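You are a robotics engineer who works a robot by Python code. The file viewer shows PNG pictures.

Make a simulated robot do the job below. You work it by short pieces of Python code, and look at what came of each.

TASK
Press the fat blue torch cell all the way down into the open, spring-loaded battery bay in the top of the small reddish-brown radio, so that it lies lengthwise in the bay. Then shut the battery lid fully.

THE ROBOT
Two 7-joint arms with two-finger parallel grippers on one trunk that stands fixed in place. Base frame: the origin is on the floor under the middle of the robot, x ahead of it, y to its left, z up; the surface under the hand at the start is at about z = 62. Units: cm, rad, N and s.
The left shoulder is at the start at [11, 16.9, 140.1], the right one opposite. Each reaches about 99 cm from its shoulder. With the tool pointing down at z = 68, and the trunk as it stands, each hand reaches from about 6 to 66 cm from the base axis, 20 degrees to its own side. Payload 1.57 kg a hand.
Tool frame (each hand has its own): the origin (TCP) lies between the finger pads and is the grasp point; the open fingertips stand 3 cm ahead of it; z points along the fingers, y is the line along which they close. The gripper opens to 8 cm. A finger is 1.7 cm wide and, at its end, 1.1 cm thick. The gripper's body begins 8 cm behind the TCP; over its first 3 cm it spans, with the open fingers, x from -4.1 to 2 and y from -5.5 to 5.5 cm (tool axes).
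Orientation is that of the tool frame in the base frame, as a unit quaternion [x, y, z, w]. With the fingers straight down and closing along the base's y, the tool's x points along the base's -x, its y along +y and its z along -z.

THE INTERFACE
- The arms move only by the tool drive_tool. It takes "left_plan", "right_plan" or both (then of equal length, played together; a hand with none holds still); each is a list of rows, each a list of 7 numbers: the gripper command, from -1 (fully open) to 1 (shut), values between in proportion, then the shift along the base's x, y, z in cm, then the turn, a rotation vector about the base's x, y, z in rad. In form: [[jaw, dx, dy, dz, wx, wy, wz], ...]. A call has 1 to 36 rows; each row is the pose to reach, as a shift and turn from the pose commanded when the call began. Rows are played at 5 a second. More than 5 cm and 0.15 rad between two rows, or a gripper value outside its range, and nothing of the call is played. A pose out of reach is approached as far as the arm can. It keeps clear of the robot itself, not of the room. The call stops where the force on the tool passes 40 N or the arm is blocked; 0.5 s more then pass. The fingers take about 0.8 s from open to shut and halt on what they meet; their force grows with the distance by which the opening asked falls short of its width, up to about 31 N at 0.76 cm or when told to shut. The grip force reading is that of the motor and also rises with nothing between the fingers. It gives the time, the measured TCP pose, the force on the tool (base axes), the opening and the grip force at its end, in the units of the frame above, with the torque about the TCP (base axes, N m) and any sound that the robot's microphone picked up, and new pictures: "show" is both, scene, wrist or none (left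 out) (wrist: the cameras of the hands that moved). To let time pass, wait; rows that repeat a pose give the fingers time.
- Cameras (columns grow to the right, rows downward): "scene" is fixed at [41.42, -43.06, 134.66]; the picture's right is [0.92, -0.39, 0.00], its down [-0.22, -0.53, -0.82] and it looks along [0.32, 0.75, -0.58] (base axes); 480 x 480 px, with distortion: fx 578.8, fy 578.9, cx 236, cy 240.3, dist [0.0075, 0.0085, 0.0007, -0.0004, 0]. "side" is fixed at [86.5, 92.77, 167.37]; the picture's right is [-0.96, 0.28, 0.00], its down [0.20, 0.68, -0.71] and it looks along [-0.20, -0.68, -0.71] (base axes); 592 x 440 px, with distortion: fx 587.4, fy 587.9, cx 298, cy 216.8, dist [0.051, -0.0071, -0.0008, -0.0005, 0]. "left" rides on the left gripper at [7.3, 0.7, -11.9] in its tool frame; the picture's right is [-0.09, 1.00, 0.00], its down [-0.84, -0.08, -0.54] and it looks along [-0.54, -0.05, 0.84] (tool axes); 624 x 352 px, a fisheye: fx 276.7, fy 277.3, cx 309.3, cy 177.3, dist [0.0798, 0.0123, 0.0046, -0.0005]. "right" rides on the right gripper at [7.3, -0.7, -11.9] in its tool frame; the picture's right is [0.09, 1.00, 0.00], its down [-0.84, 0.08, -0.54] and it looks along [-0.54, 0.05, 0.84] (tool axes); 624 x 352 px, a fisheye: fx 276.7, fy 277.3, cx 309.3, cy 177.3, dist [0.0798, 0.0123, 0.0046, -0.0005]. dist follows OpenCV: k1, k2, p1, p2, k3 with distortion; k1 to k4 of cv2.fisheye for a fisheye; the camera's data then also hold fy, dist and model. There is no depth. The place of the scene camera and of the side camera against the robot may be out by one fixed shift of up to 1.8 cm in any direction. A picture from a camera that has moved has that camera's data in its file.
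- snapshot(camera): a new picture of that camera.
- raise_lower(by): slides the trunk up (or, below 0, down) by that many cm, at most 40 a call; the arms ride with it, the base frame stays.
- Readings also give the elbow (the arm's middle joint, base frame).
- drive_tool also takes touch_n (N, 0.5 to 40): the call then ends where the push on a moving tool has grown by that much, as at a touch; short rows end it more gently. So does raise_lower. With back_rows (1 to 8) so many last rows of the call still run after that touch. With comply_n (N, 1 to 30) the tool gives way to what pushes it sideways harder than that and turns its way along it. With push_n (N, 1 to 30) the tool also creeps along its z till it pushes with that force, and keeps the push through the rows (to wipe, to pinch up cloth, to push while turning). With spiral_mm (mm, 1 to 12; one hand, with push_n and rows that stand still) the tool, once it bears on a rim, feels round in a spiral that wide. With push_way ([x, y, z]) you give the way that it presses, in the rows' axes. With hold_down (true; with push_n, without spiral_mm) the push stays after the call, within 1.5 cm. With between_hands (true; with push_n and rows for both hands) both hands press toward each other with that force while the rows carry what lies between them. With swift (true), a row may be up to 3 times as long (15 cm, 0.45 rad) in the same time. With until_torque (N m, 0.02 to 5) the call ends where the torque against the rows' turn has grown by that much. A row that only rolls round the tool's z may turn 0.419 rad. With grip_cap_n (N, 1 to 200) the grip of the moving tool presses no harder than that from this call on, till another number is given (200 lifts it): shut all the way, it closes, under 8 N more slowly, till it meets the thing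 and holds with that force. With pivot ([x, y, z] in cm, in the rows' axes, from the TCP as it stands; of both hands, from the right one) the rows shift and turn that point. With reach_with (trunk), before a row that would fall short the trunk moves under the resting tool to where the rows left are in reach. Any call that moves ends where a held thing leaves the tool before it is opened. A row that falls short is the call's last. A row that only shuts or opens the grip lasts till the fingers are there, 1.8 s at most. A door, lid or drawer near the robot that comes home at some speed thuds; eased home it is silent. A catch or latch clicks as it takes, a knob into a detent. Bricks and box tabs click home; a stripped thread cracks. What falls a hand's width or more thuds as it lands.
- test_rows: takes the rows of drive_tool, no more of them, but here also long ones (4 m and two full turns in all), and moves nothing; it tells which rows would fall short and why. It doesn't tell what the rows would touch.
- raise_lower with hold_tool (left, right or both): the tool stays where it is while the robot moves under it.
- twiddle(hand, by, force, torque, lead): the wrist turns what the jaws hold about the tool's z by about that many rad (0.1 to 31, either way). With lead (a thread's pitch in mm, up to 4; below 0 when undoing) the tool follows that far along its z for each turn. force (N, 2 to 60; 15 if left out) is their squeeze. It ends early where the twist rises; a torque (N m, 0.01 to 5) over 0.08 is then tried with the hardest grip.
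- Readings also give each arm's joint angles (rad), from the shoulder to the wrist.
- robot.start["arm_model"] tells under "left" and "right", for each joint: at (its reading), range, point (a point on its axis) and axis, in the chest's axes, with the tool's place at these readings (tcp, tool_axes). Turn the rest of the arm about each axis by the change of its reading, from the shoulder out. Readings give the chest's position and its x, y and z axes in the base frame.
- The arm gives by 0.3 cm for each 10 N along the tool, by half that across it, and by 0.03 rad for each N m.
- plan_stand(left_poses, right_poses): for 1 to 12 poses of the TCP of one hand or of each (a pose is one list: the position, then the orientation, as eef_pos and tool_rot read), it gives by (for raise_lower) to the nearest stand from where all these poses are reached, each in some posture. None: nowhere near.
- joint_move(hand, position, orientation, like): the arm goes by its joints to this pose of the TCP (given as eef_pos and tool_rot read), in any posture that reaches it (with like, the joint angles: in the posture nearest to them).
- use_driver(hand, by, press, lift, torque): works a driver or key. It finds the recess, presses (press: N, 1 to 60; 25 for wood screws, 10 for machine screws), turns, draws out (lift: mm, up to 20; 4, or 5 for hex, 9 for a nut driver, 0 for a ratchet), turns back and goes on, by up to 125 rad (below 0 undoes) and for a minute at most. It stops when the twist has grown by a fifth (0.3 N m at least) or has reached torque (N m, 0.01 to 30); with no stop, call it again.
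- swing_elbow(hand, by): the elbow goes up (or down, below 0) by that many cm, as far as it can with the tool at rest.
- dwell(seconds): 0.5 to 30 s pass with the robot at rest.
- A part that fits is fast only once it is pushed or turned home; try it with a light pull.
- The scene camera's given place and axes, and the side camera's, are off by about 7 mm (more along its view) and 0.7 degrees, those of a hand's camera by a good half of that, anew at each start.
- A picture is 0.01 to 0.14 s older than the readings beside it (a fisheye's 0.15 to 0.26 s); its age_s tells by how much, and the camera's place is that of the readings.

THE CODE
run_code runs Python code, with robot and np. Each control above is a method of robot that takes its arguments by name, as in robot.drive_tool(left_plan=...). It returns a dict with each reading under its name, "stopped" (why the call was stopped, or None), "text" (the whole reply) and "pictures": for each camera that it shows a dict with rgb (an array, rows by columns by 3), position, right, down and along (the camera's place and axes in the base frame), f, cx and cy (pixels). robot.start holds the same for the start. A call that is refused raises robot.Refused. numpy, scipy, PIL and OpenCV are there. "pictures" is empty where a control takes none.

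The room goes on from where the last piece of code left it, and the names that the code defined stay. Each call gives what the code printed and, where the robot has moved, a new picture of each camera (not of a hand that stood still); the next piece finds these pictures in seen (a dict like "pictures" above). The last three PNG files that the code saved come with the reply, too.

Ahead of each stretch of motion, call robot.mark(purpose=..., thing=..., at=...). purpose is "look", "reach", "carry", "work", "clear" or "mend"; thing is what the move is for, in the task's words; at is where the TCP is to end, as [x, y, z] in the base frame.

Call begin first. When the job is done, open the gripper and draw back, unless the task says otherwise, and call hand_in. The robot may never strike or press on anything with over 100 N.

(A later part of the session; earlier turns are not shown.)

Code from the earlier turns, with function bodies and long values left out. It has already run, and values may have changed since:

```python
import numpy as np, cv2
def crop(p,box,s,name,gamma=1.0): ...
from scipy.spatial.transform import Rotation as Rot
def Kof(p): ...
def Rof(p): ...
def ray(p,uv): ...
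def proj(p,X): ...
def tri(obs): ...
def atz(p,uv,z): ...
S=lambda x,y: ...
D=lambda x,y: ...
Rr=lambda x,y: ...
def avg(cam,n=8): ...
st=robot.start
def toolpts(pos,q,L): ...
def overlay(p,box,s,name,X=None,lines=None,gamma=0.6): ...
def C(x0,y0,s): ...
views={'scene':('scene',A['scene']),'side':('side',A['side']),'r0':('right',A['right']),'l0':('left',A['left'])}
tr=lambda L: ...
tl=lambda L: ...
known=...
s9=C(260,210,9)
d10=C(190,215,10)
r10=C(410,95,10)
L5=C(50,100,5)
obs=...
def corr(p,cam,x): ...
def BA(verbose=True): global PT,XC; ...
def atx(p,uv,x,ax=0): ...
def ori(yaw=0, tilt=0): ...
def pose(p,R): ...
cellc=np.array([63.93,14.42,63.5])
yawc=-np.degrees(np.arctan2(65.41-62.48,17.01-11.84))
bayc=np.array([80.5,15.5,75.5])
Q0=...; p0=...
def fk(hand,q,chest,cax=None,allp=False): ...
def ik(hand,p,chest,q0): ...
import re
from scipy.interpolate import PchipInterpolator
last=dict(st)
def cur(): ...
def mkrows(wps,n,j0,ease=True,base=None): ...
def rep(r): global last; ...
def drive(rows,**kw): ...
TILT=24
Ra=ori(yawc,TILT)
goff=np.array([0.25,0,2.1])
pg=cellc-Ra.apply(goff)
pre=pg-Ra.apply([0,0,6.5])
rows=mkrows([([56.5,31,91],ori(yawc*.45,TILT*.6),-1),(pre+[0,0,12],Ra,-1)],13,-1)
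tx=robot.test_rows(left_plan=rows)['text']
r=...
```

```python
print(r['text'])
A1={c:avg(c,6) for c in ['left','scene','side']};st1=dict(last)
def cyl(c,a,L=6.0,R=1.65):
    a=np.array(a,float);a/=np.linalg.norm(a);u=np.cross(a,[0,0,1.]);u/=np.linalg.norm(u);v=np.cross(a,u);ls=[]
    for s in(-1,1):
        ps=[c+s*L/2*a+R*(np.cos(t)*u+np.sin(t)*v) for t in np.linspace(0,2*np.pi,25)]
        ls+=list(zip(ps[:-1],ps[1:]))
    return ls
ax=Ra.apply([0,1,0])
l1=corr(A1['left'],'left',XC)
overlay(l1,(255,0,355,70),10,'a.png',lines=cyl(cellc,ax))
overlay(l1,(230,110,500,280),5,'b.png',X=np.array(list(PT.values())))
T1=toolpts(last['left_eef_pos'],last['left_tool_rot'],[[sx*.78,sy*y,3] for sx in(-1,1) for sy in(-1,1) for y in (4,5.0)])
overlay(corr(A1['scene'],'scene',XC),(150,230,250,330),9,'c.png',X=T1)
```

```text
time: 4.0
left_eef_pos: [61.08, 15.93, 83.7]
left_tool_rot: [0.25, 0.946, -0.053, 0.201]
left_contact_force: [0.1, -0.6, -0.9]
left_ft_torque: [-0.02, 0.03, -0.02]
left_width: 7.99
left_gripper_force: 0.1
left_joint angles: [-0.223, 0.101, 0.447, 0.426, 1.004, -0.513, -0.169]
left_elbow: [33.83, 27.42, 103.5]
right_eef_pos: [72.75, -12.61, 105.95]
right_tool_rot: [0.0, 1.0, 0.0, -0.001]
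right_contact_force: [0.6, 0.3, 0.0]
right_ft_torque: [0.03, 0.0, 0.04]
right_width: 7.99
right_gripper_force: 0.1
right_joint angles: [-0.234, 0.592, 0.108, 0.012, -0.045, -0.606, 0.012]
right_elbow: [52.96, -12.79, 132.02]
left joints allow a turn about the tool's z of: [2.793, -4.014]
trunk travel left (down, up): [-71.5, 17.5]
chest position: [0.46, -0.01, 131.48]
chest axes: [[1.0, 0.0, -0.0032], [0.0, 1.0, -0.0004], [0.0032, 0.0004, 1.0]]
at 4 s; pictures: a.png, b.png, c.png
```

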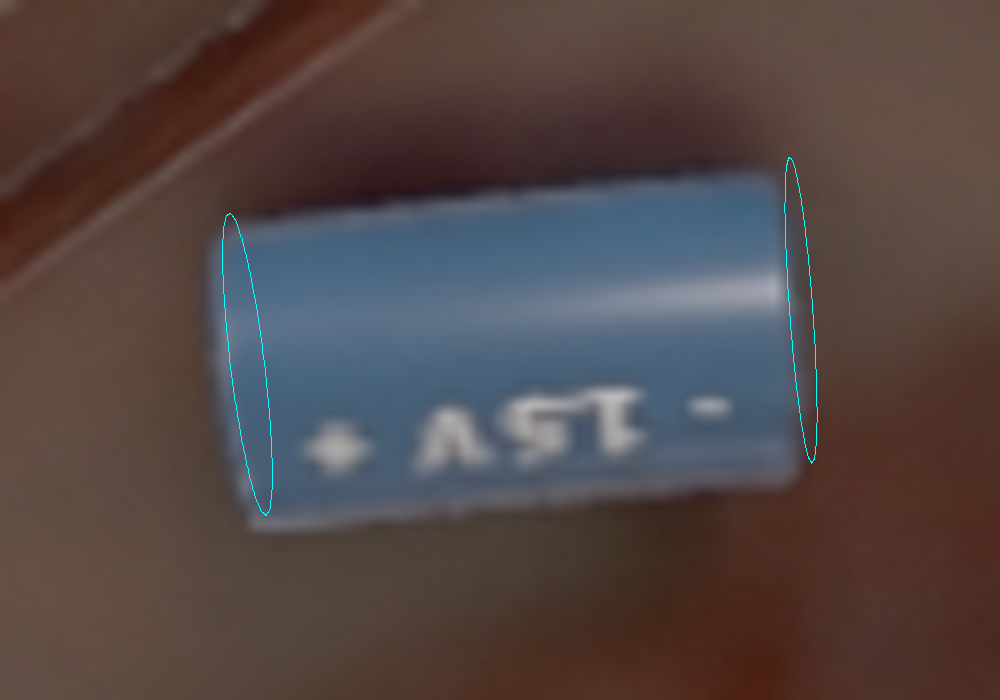

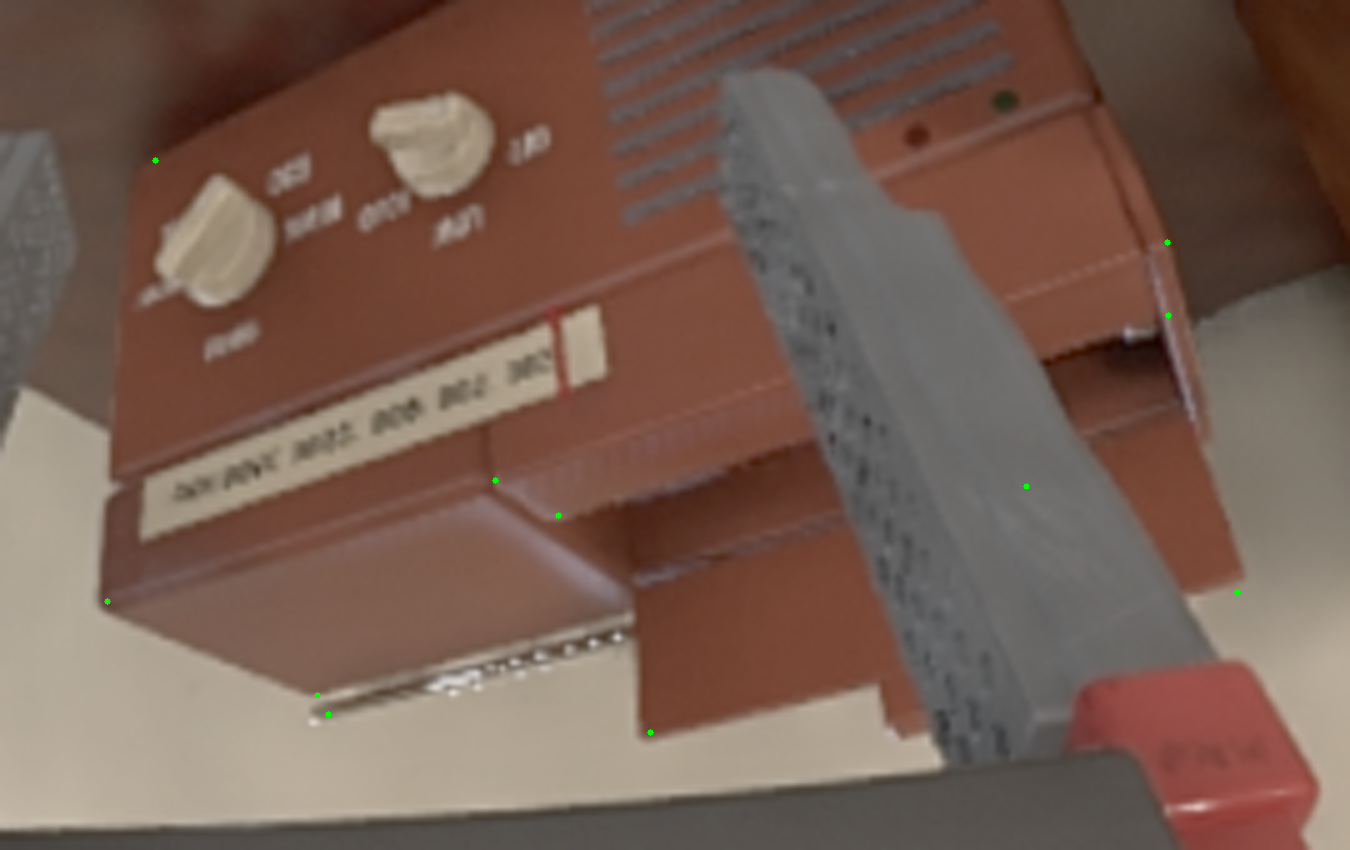

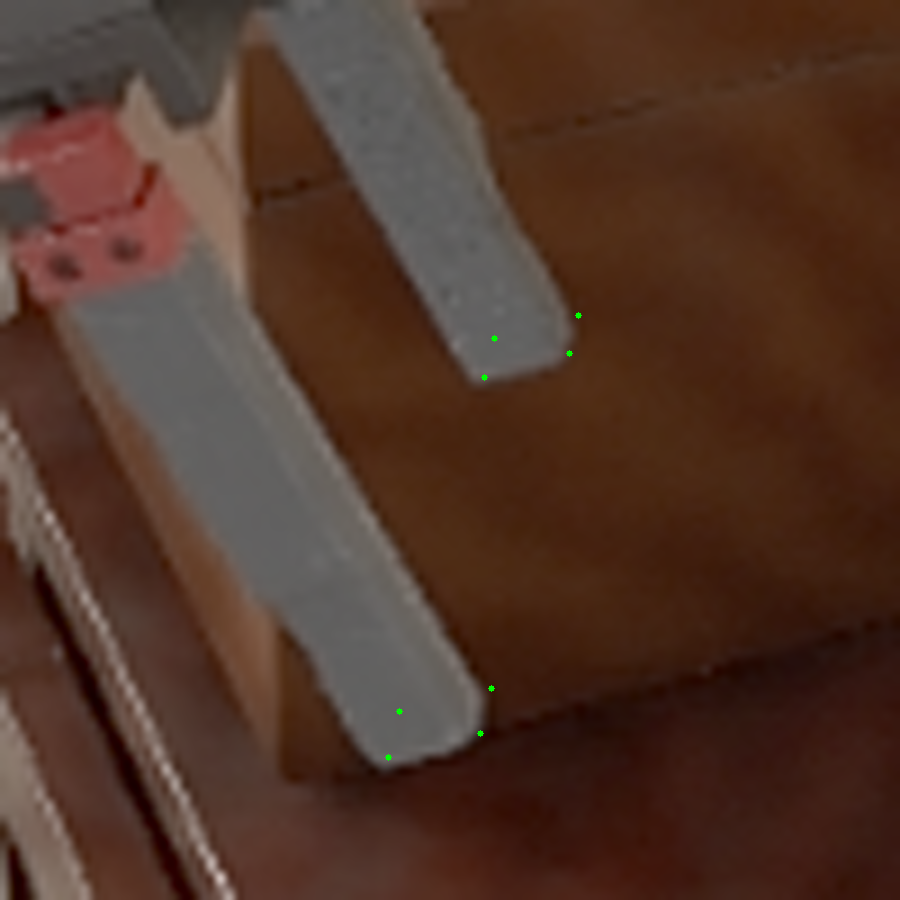

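```python
views['l1']=('left',A1['left'])
c=C(230,110,5)
obs['tf-'].append(('l1',c(102,604)));obs['seam'].append(('l1',c(492,480)));obs['bf-'].append(('l1',c(555,519)));obs['lt-'].append(('l1',c(642,739)));obs['lt+']+= [('l1',c(1244,578)),('side',d10(318,640))];obs['tf+'].append(('l1',c(1168,245)))
c=C(255,0,10)
obs['cell'].append(('l1',c(504,352)))
obs['+m']=[('scene',C(195,342,12)(280,382)),('side',C(277,253,12)(317,241)),('r0',C(424,2,12)(265,280)),('l1',c(336,447))]
obs['-m']=[('scene',C(195,342,12)(314,154)),('side',C(277,253,12)(270,410)),('r0',C(424,2,12)(432,440)),('l0',C(122,108,12)(367,457)),('l1',c(710,407))]
t1=lambda L:toolpts(st1['left_eef_pos'],st1['left_tool_rot'],L)
c=C(150,230,9);known+=[('scene',t1([0,4,3]),c(524,372),.7),('scene',t1([0,-5,3]),c(430,757),1)]
V=BA()
robot.mark(purpose='reach',thing='fat blue torch cell',at=pg.round(2).tolist())
r=robot.raise_lower(by=-12);rep(r)
```

```text
33.44924238428294 [[ 0.121 -0.094 -0.659 -0.019  0.003  0.002]
 [-0.133  0.42  -0.057  0.001 -0.     0.001]
 [-0.272  0.163 -0.361 -0.     0.007  0.004]
 [ 0.16   0.286 -0.106 -0.003 -0.008 -0.001]] [ 0.93  0.15 -0.08]
tf+ [75.62 23.71 77.63] [0.09 0.08 0.09] [('scene', [-0.2, -0.3]), ('side', [0.2, 0.4]), ('r0', [0.1, 0.4]), ('l1', [-0.4, 0.0])]
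tf- [75.76 -3.89 77.33] [0.08 0.08 0.1 ] [('scene', [0.2, -0.2]), ('side', [-0.5, 0.4]), ('r0', [-0.1, -0.9]), ('l0', [-0.4, -0.2]), ('l1', [0.3, 0.2])]
tb- [85.23 -3.9  77.5 ] [0.12 0.1  0.15] [('scene', [0.0, -0.0]), ('side', [0.1, 0.1]), ('r0', [-0.1, 0.0])]
bf+ [78.35 23.25 77.68] [0.1  0.11 0.12] [('scene', [-0.3, 0.1]), ('side', [-0.3, -0.1]), ('r0', [0.0, 0.1])]
bf- [78.31  8.73 77.53] [0.08 0.07 0.1 ] [('scene', [0.1, -0.1]), ('side', [-0.2, -0.2]), ('r0', [0.1, -0.3]), ('l0', [0.3, -0.2]), ('l1', [-0.1, 0.0])]
seam [75.66  8.58 77.54] [0.08 0.07 0.09] [('scene', [0.4, 0.1]), ('side', [0.7, 0.4]), ('r0', [0.2, 0.5]), ('l0', [-0.1, -0.8]), ('l1', [-0.1, 0.4])]
lt+ [81.86 23.2  82.31] [0.1  0.08 0.09] [('scene', [-0.1, 0.1]), ('r0', [-0.4, 0.3]), ('l1', [0.2, -0.0]), ('side', [0.3, -0.1])]
lt- [82.09  8.74 82.11] [0.09 0.08 0.1 ] [('scene', [0.3, 0.4]), ('side', [0.5, -0.3]), ('r0', [0.0, -0.2]), ('l0', [-0.3, 1.0]), ('l1', [0.5, -0.4])]
bot f- [76.   -3.53 61.73] [0.25 0.26 0.53] [('scene', [-1.1, -0.1]), ('r0', [-1.0, 1.2])]
cell [63.83 14.25 63.7 ] [0.09 0.07 0.13] [('scene', [0.4, 0.2]), ('side', [0.3, 0.1]), ('r0', [0.1, -0.3]), ('l0', [-0.5, 0.3]), ('l1', [0.3, -0.2])]
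ant tip [84.96 18.73 77.45] [0.13 0.13 0.16] [('side', [-1.0, -0.1]), ('r0', [0.4, -0.8])]
ant base [84.52 -2.94 78.53] [0.11 0.1  0.15] [('scene', [-0.0, 0.4]), ('side', [0.1, -0.2]), ('r0', [0.4, 0.4])]
+m [62.97 12.65 65.35] [0.08 0.07 0.13] [('scene', [0.2, 0.4]), ('side', [-0.1, -0.2]), ('r0', [0.5, -0.2]), ('l1', [0.1, 0.0])]
-m [64.84 16.11 65.33] [0.09 0.07 0.13] [('scene', [0.3, 0.3]), ('side', [0.1, -0.6]), ('r0', [0.1, -0.0]), ('l0', [-0.2, 0.4]), ('l1', [0.4, -0.4])]
[('scene', [-0.6, -0.5]), ('scene', [-0.0, 0.3]), ('scene', [0.3, -0.3]), ('scene', [-0.9, -0.1]), ('scene', [-0.7, 0.0]), ('scene', [-0.5, -0.6]), ('side', [-0.8, 0.2]), ('side', [-0.6, 0.2]), ('side', [-0.4, 0.2]), ('side', [0.4, 1.0]), ('r0', [0.2, 0.5]), ('r0', [-0.0, -0.5]), ('r0', [-0.0, 0.7]), ('r0', [-1.0, -0.7]), ('l0', [0.5, 0.6]), ('l0', [0.4, -0.8]), ('l0', [-1.2, 0.8]), ('l0', [-0.6, -0.1]), ('scene', [0.2, -0.6]), ('scene', [0.3, -1.1])]
t 5.9 stopped None pos [60.94, 15.97, 71.72] F [0.6, 0.1, -0.7] T [-0.03, 0.02, -0.01] w 7.99 gf 0.1 q [-0.237, 0.099, 0.461, 0.422, 1.023, -0.508, -0.166] {}
at 6 s; pictures: scene, right, left, side
```

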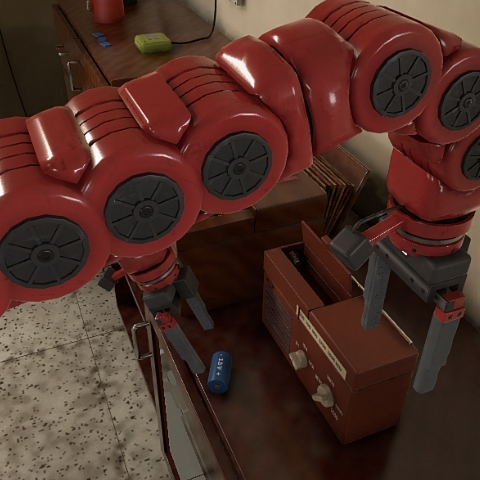

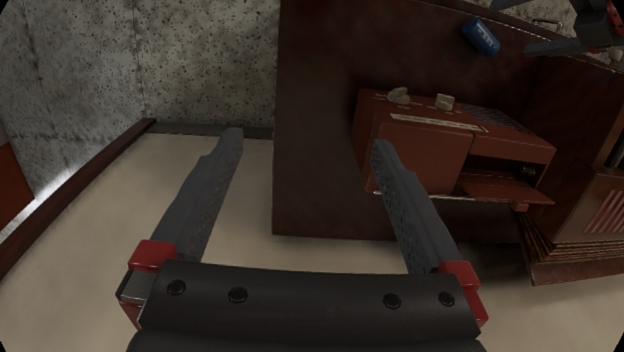

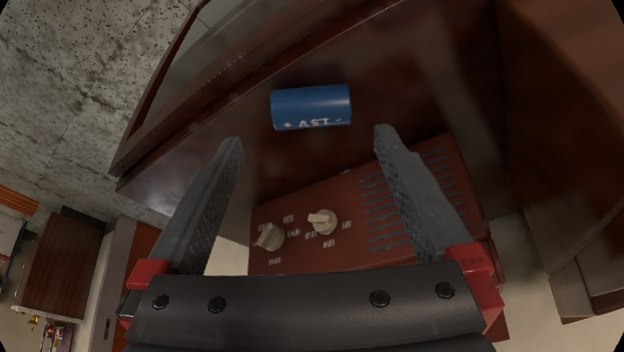

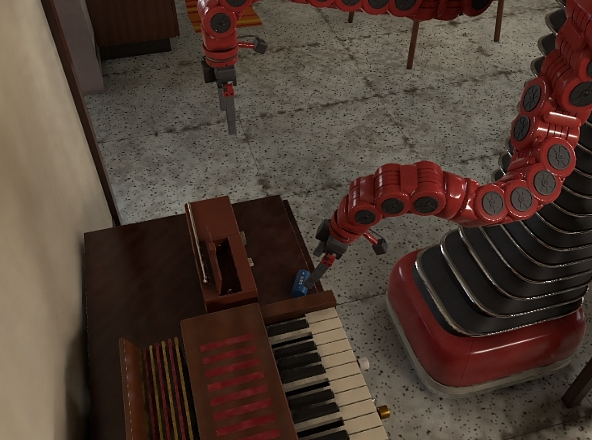

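```python
A2={c:avg(c,8) for c in ['left','right']};st2=dict(last)
cellc=PT['cell'].copy()
l2=corr(A2['left'],'left',XC);r2=corr(A2['right'],'right',XC)
overlay(l2,(255,70,365,145),10,'a.png',X=np.array([PT['+m'],PT['-m']]),lines=cyl(cellc,ax))
overlay(r2,(445,125,565,220),10,'b.png',X=np.array(list(PT.values())),gamma=0.4)
p0,Q0=cur()
Rb=ori(0,TILT)
def rel(p,R,j=-1):
    p0,Q0=cur();return [j,*(np.array(p)-p0),*(R*Q0.inv()).as_rotvec()]
bayc=np.array([80.45,15.3,75.6])
print(robot.test_rows(left_plan=[rel(cellc-Ra.apply(goff),Ra),rel([66,15,84],Rb),rel([77,15.3,84],Rb),rel(bayc-Rb.apply(goff),Rb),rel(bayc+[.5,0,-1.5]-Rb.apply(goff),Rb),rel([77,15.3,86],Rb),rel(np.array([83.5,16,85.5])-ori(0,30).apply([0,0,3]),ori(0,30)),rel(np.array([84,16,81.5])-ori(0,30).apply([0,0,3]),ori(0,30))])['text'])
```

```text
every row is in reach
at 6 s; pictures: scene, side, a.png, b.png
```

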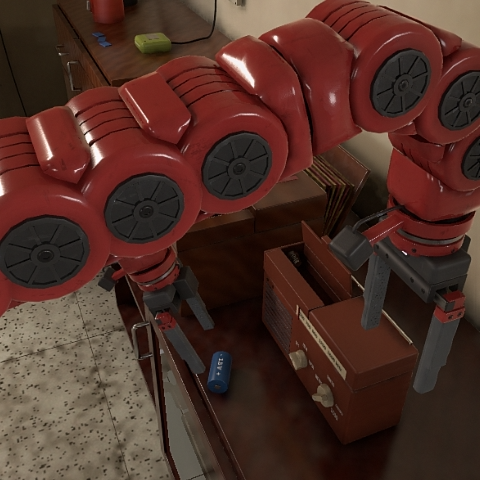

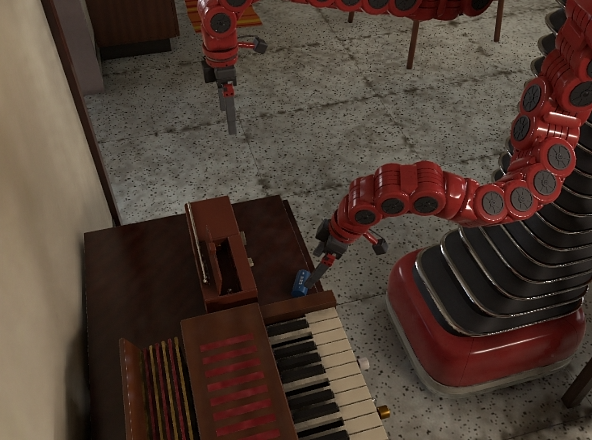

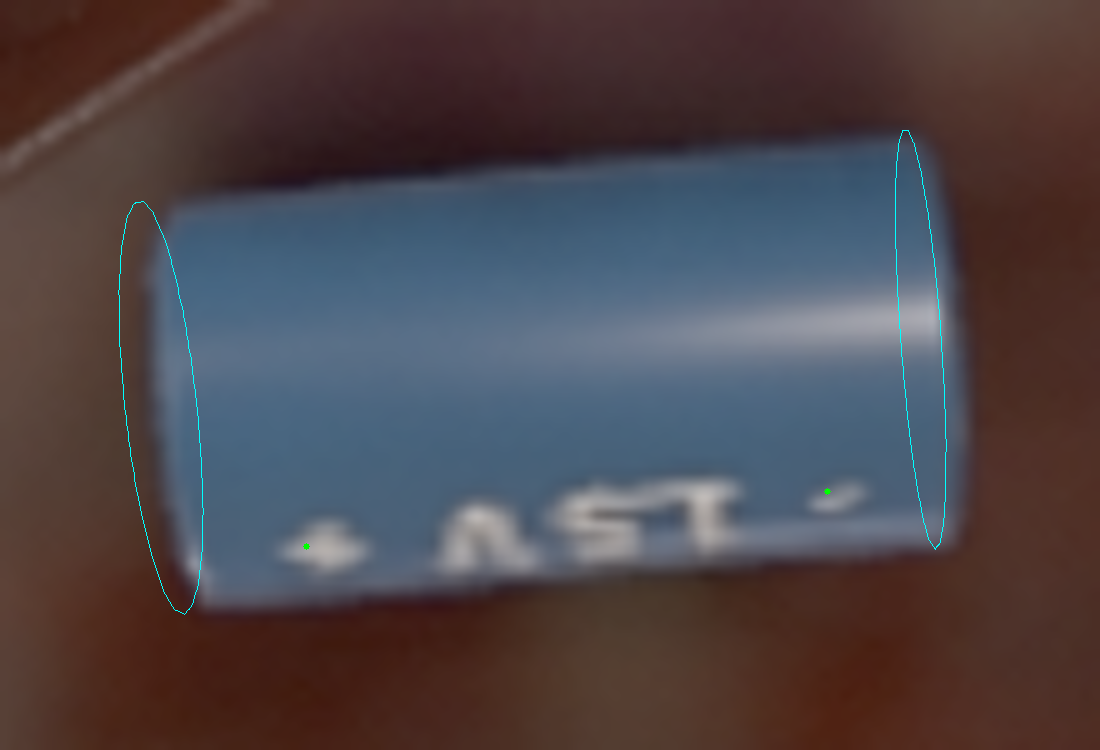

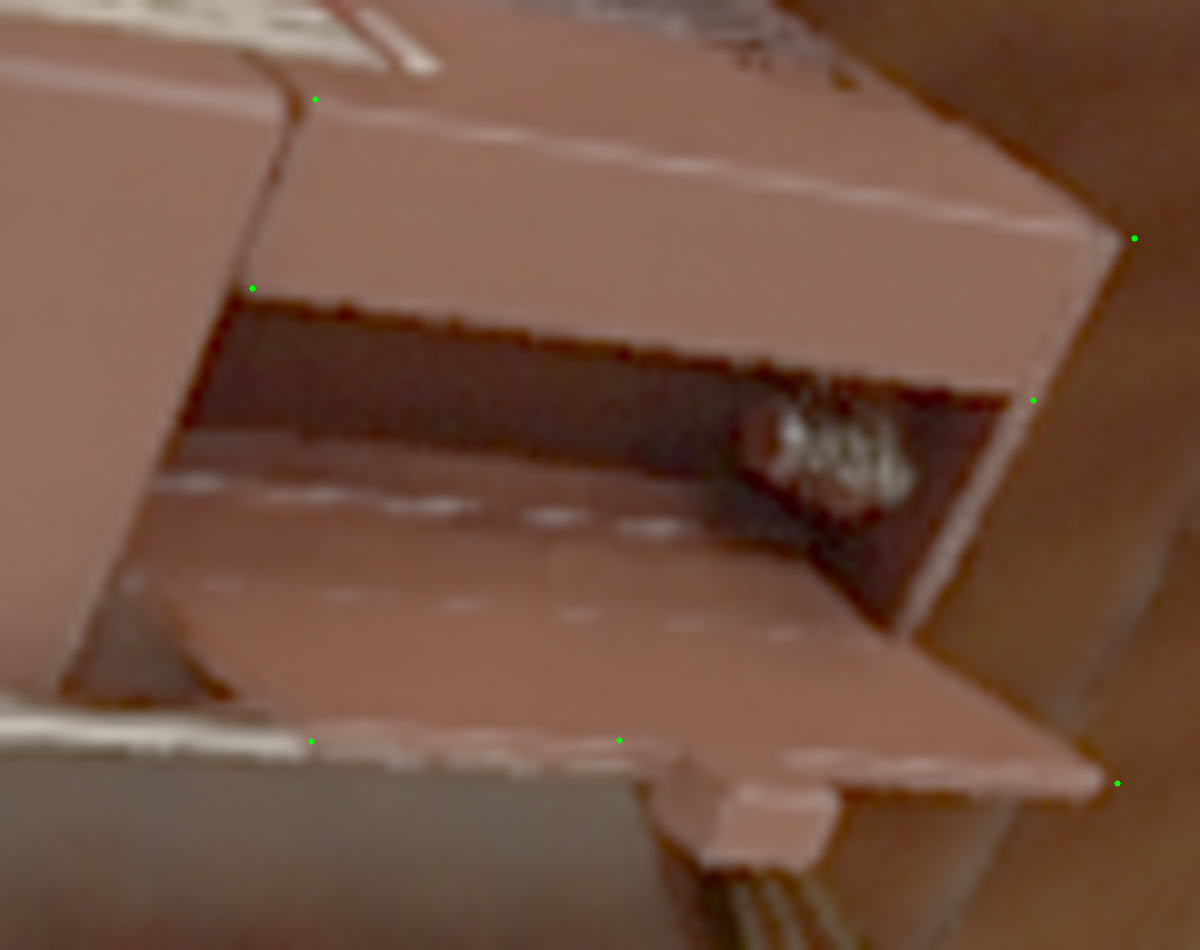

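```python
cellc=PT['cell']+0.12*ax; cellc[2]=63.66
pg=cellc-Ra.apply(goff);print(pg)
robot.mark(purpose='reach',thing='fat blue torch cell',at=pg.round(2).tolist())
rows=mkrows([(pg,Ra,-1)],8,-1)
rows+= [rows[-1][:]]+[[1]+rows[-1][1:]]*2
r=drive(rows)
print(r['left_tool_rot'],Ra.as_quat())
```

```text
[63.34446869 14.66442657 65.68012962]
t 9.1 stopped None pos [63.4, 14.73, 65.64] F [0.9, -0.5, 0.8] T [0.03, -0.03, -0.05] w 6.07 gf 31.2 q [-0.394, 0.112, 0.41, 0.33, 0.902, -0.442, -0.311] {}
[0.248, 0.946, -0.054, 0.204] [ 0.24938148  0.94582324 -0.05300767  0.20104094]
at 9 s; pictures: scene, left, side
```

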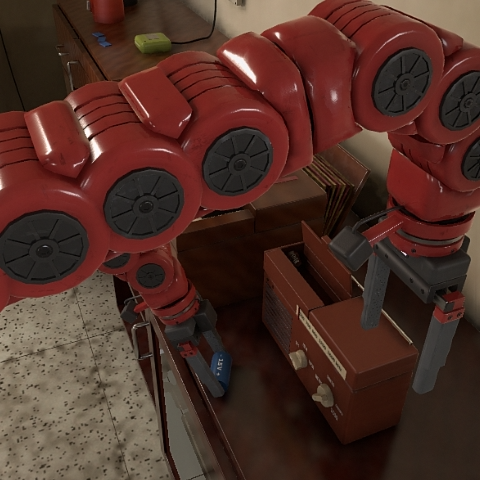

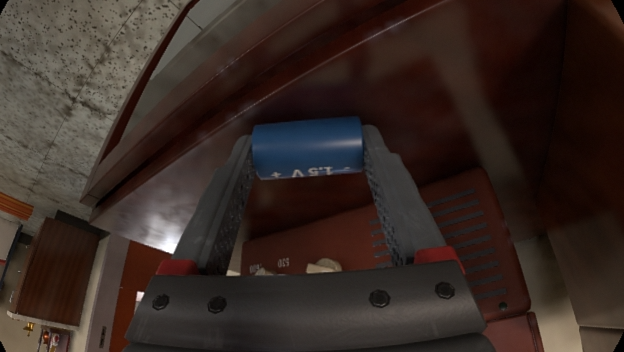

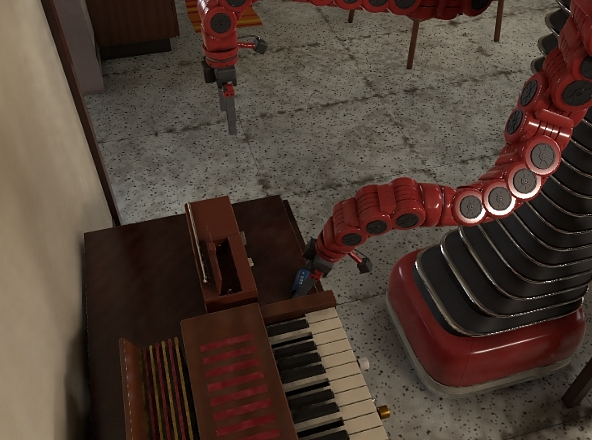

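```python
def tcp(c,R,off=None): return np.array(c,float)-R.apply(goff if off is None else off)
wps=[]
for c,yw in [([64.6,14.6,71],yawc*.8),([67.5,15,79],yawc*.4),([72.5,15.2,82.3],yawc*.08),([78.8,15.3,81.6],0)]:
    R=ori(yw,TILT);wps.append((tcp(c,R),R,1))
rows=mkrows(wps,16,1)
robot.mark(purpose='carry',thing='fat blue torch cell',at=tcp(bayc,Rb).round(2).tolist())
r=drive(rows);print(wps[-1][0],r['left_tool_rot'])
A3={c:avg(c,8) for c in ['left','right','scene','side']};st3=dict(last)
p3,Q3=cur();cc=p3+Q3.apply(goff)
l3=corr(A3['left'],'left',XC)
overlay(l3,(150,40,480,210),5,'a.png',X=np.array(list(PT.values())),lines=cyl(cc,Q3.apply([0,1,0])),gamma=0.5)
overlay(corr(A3['side'],'side',XC),(190,205,290,315),9,'b.png',lines=cyl(cc,Q3.apply([0,1,0])),gamma=0.5)
overlay(corr(A3['scene'],'scene',XC),(250,200,370,320),8,'c.png',lines=cyl(cc,Q3.apply([0,1,0])),gamma=0.5)
```

```text
t 13.1 stopped None pos [78.19, 15.13, 83.54] F [0.3, -0.1, -1.0] T [0.01, 0.03, 0.02] w 6.07 gf 30.0 q [-0.572, 0.391, 0.387, 0.155, 0.312, -0.492, -0.066] {}
[78.17423941 15.3        83.62012962] [0.0, 0.979, 0.002, 0.204]
at 13 s; pictures: scene, left, side, a.png, b.png, c.png
```

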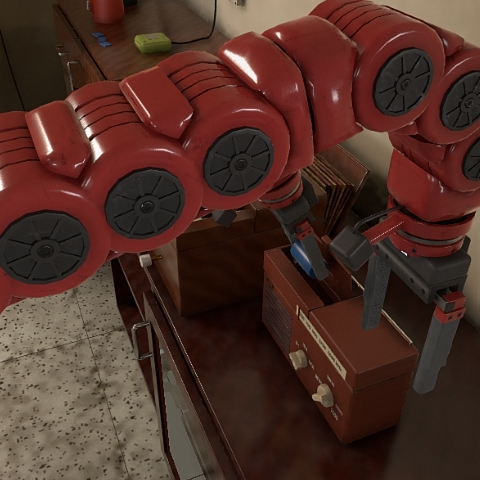

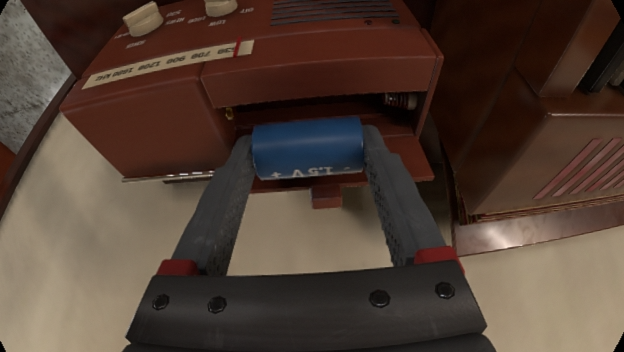

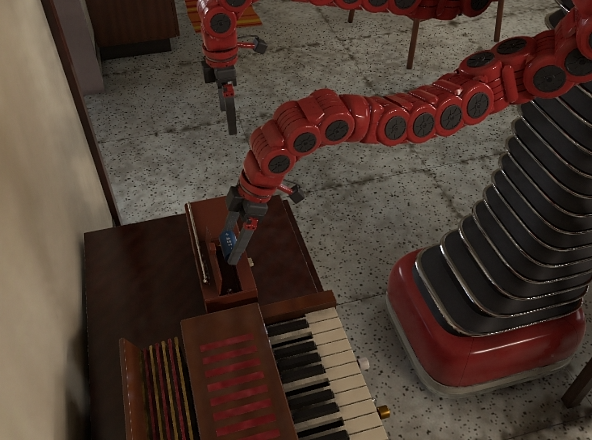

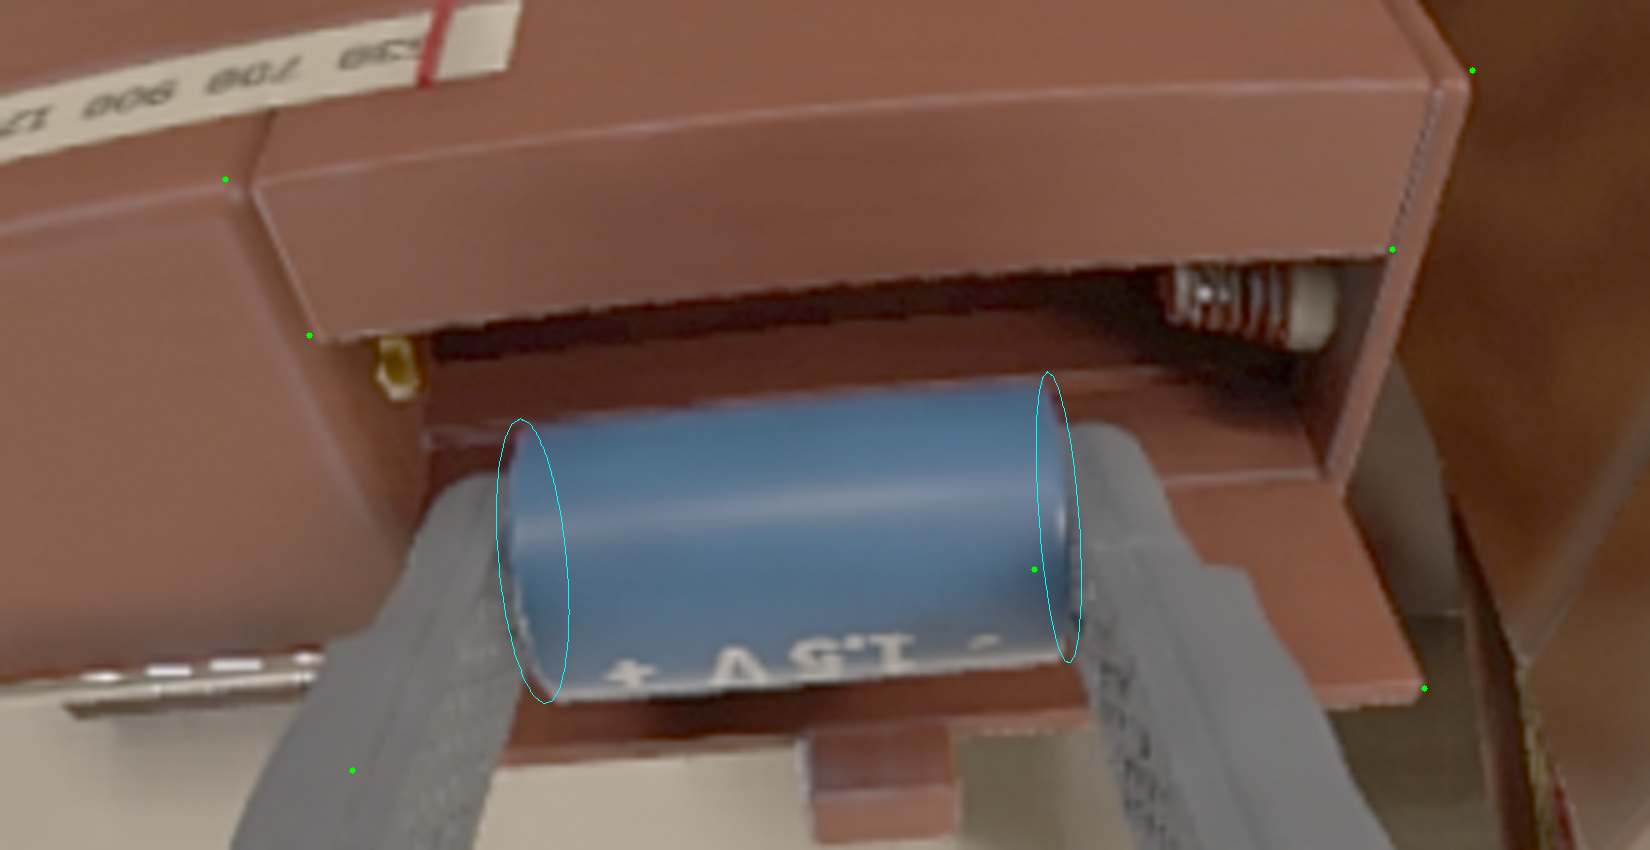

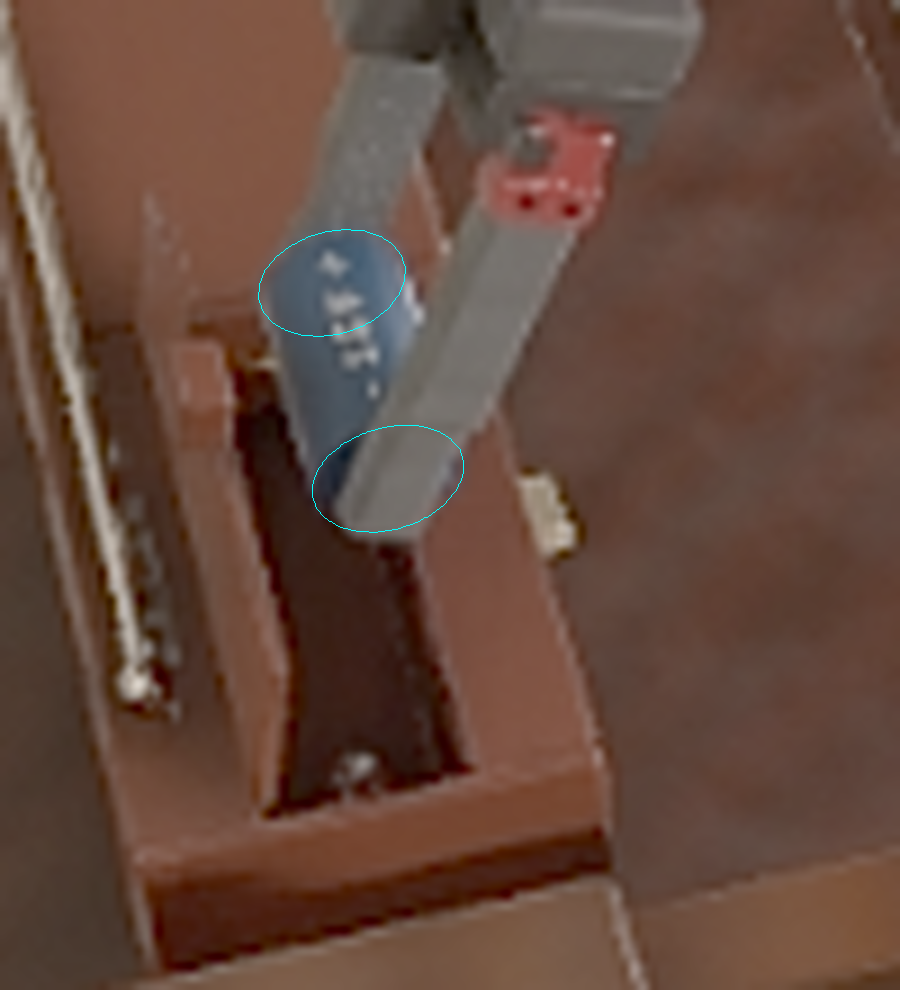

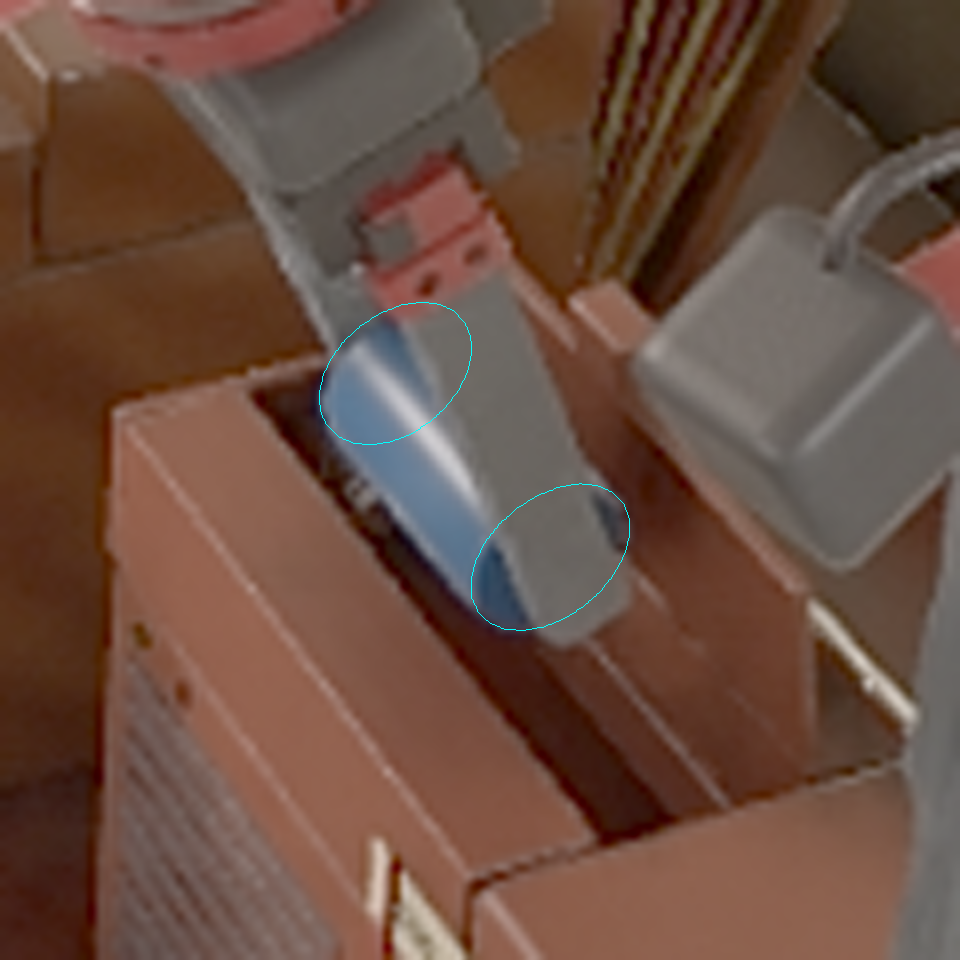

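```python
views['l3']=('left',A3['left']);views['r2']=('right',A2['right']);views['l2']=('left',A2['left'])
c3=C(150,40,5);c2=C(445,125,10);cl2=C(255,70,10)
obs['bf+'].append(('l3',c3(1387,254)));obs['bf-'].append(('l3',c3(322,345)));obs['tf+'].append(('l3',c3(1470,80)));obs['lt+'].append(('l3',c3(1422,690)));obs['seam'].append(('l3',c3(245,187)))
obs['bf+'].append(('r2',c2(1015,398)));obs['bf-'].append(('r2',c2(240,292)));obs['tf+'].append(('r2',c2(1122,236)));obs['lt+'].append(('r2',c2(1104,780)));obs['seam'].append(('r2',c2(297,112)))
obs['+m'].append(('l2',cl2(326,550)));obs['-m'].append(('l2',cl2(837,497)))
obs['contact']=[('side',d10(285,300)),('l3',c3(400,368)),('l0',L5(395,762))]
obs['bb+']=[('scene',s9(398,292)),('r2',c2(895,637)),('l3',c3(1325,476))]
obs['ledge+']=[('r2',c2(805,553)),('l3',c3(1285,368)),('scene',s9(392,418))]
V=BA()
def line_xz(ob):
    A_=[];b=[]
    for p,uv in ob:
        o,d=ray(p,uv);n=np.array([d[2],-d[0]]);n/=np.linalg.norm(n);A_.append(n);b.append(n@o[[0,2]])
    A_=np.array(A_);b=np.array(b);s=np.linalg.lstsq(A_,b,rcond=None)[0];return s.round(2),(A_@s-b).round(2)
print('ledge',line_xz([(V['scene'],s9(425,455)),(V['scene'],s9(720,805)),(V['r0'],r10(320,445)),(V['r0'],r10(675,490)),(V['r2'],c2(195,483)),(V['r2'],c2(655,526)),(V['l3'],c3(460,440)),(V['l3'],c3(1130,371))]))
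print('floor',line_xz([(V['scene'],s9(420,545)),(V['scene'],s9(665,830)),(V['r0'],r10(300,400)),(V['r0'],r10(620,447)),(V['r2'],c2(250,428)),(V['r2'],c2(650,476)),(V['l3'],c3(480,362)),(V['l3'],c3(980,308))]))
print('hinge',line_xz([(V['scene'],s9(415,315)),(V['scene'],s9(820,778)),(V['r2'],c2(345,595)),(V['r2'],c2(785,633)),(V['l3'],c3(1250,477))]))
print('front',line_xz([(V['scene'],s9(190,348)),(V['scene'],s9(585,860)),(V['r2'],c2(345,305)),(V['r2'],c2(900,385)),(V['l3'],c3(600,310)),(V['l3'],c3(1100,265)),(V['side'],d10(528,754)),(V['side'],d10(378,228))]))
print('spring tip',atx(V['l3'],c3(1162,290),80.5))
```

```text
53.77564066744499 [[ 0.065  0.002 -0.677 -0.017  0.004 -0.   ]
 [-0.183  0.375 -0.258 -0.001 -0.001  0.   ]
 [-0.242  0.125 -0.561 -0.004  0.006  0.003]
 [ 0.09   0.287 -0.217 -0.003 -0.003 -0.001]] [ 0.86  0.11 -0.04]
tf+ [75.71 23.8  77.58] [0.06 0.06 0.08] [('scene', [-0.1, -0.1]), ('side', [0.2, 0.5]), ('r0', [-0.3, 0.3]), ('l1', [-0.8, 0.1]), ('l3', [0.3, -0.0]), ('r2', [0.3, 0.2])]
tf- [75.86 -3.85 77.29] [0.08 0.07 0.09] [('scene', [0.2, -0.2]), ('side', [-0.4, 0.3]), ('r0', [-0.1, -0.8]), ('l0', [-0.7, -0.1]), ('l1', [0.5, -0.1])]
tb- [85.37 -3.84 77.44] [0.11 0.09 0.14] [('scene', [0.0, -0.0]), ('side', [0.0, 0.0]), ('r0', [-0.0, -0.0])]
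bf+ [78.44 23.3  77.59] [0.07 0.07 0.1 ] [('scene', [-0.2, 0.6]), ('side', [-0.3, -0.0]), ('r0', [-0.7, -0.1]), ('l3', [0.1, 0.2]), ('r2', [0.6, -0.0])]
bf- [78.46  8.8  77.5 ] [0.06 0.05 0.07] [('scene', [0.4, -0.2]), ('side', [-0.4, -0.2]), ('r0', [-0.2, 0.0]), ('l0', [0.4, 0.2]), ('l1', [0.3, 0.1]), ('l3', [-0.4, -0.6]), ('r2', [0.5, 0.1])]
seam [75.83  8.67 77.45] [0.06 0.05 0.07] [('scene', [0.8, 0.1]), ('side', [0.4, 0.6]), ('r0', [-0.1, 0.9]), ('l0', [0.4, -0.5]), ('l1', [0.7, 0.0]), ('l3', [-0.7, 0.0]), ('r2', [0.8, -0.6])]
lt+ [81.97 23.3  82.28] [0.07 0.06 0.07] [('scene', [-0.1, 0.2]), ('r0', [-0.8, 0.2]), ('l1', [-0.3, -0.3]), ('side', [0.3, -0.1]), ('l3', [0.3, 0.2]), ('r2', [0.3, 0.2])]
lt- [82.19  8.82 82.11] [0.08 0.07 0.08] [('scene', [0.2, 0.3]), ('side', [0.6, -0.4]), ('r0', [-0.1, -0.2]), ('l0', [-0.3, 1.2]), ('l1', [0.6, -0.6])]
bot f- [76.11 -3.51 61.69] [0.24 0.26 0.52] [('scene', [-1.0, -0.1]), ('r0', [-1.0, 1.1])]
cell [63.88 14.31 63.61] [0.07 0.07 0.12] [('scene', [0.2, 0.4]), ('side', [0.4, 0.0]), ('r0', [-0.0, -0.5]), ('l0', [-0.5, 0.2]), ('l1', [0.6, 0.0])]
ant tip [85.07 18.87 77.46] [0.13 0.12 0.15] [('side', [-1.0, -0.1]), ('r0', [0.4, -0.8])]
ant base [84.66 -2.87 78.47] [0.1  0.09 0.14] [('scene', [-0.0, 0.4]), ('side', [0.0, -0.2]), ('r0', [0.4, 0.3])]
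+m [63.05 12.72 65.31] [0.07 0.06 0.09] [('scene', [0.1, 0.2]), ('side', [-0.1, -0.3]), ('r0', [0.6, -0.1]), ('l1', [0.9, 0.5]), ('l2', [-0.6, -0.4])]
-m [64.9  16.18 65.3 ] [0.07 0.06 0.09] [('scene', [0.1, 0.3]), ('side', [0.2, -0.8]), ('r0', [0.0, -0.1]), ('l0', [-0.3, 0.5]), ('l1', [0.8, 0.1]), ('l2', [-0.2, -0.4])]
contact [80.5   9.09 75.96] [0.12 0.08 0.14] [('side', [0.2, 0.5]), ('l3', [0.0, 0.3]), ('l0', [-0.4, -0.5])]
bb+ [82.73 23.27 77.73] [0.13 0.1  0.13] [('scene', [-0.1, 0.2]), ('r2', [0.2, 0.4]), ('l3', [-0.0, -0.1])]
ledge+ [82.83 23.29 75.16] [0.14 0.1  0.16] [('r2', [-0.4, 0.1]), ('l3', [-0.2, -0.4]), ('scene', [-0.0, -1.7])]
[('scene', [-0.6, -0.4]), ('scene', [-0.1, 0.5]), ('scene', [0.2, -0.3]), ('scene', [-1.1, -0.2]), ('scene', [-0.6, 0.1]), ('scene', [-0.4, -0.4]), ('side', [-0.3, -0.1]), ('side', [-0.0, -0.1]), ('side', [-0.5, -0.1]), ('side', [0.4, 0.7]), ('r0', [0.7, 0.6]), ('r0', [0.5, -0.7]), ('r0', [-0.9, 0.7]), ('r0', [-1.8, -0.9]), ('l0', [0.9, 0.8]), ('l0', [0.7, -0.7]), ('l0', [-1.6, 1.3]), ('l0', [-1.1, 0.3]), ('scene', [0.1, -0.5]), ('scene', [0.1, -1.1])]
ledge (array([82.27, 75.75]), array([-0.02, -0.  ,  0.03, -0.03,  0.03, -0.01,  0.08, -0.08]))
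floor (array([82.22, 73.98]), array([-0.13,  0.02, -0.05,  0.  ,  0.03,  0.11,  0.06, -0.04]))
hinge (array([82.87, 77.55]), array([-0.01,  0.03, -0.01, -0.  , -0.  ]))
front (array([78.41, 77.64]), array([ 0.1 , -0.1 , -0.01,  0.08, -0.01, -0.04, -0.02, -0.  ]))
spring tip [80.5  20.78 75.74]
at 13 s; pictures: none, as the robot has not moved
```

```python
bayc=np.array([80.55,15.8,75.62])
wps=[(tcp(c,Rb),Rb,1) for c in ([79.9,15.6,80.2],[80.47,15.8,78.6],[80.57,15.8,76.9])]
rows=mkrows(wps,11,1)
robot.mark(purpose='carry',thing='fat blue torch cell',at=tcp(bayc,Rb).round(2).tolist())
r=drive(rows,touch_n=5)
A4={c:avg(c,6) for c in ['left','scene','side']}
p4,Q4=cur();cc=p4+Q4.apply(goff);print('cell',cc,Q4.apply([0,1,0]))
bl=[([78.42,8.8,77.57],[78.42,23.3,77.57]),([82.27,8.8,75.75],[82.27,23.3,75.75])]
overlay(corr(A4['left'],'left',XC),(150,60,480,230),5,'a.png',lines=cyl(cc,Q4.apply([0,1,0]))+bl,gamma=0.5)
overlay(corr(A4['side'],'side',XC),(190,205,290,315),9,'b.png',lines=cyl(cc,Q4.apply([0,1,0])),gamma=0.5)
```

```text
t 16.6 stopped None pos [79.75, 15.97, 78.77] F [0.3, -0.1, -1.1] T [0.0, 0.01, 0.01] w 6.07 gf 30.7 q [-0.469, 0.433, 0.305, 0.065, 0.206, -0.393, -0.127] {}
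cell [80.37225867 15.98302226 76.74883089] [-0.0032001   0.99997999  0.00545759]
at 17 s; pictures: scene, left, side, a.png, b.png
```

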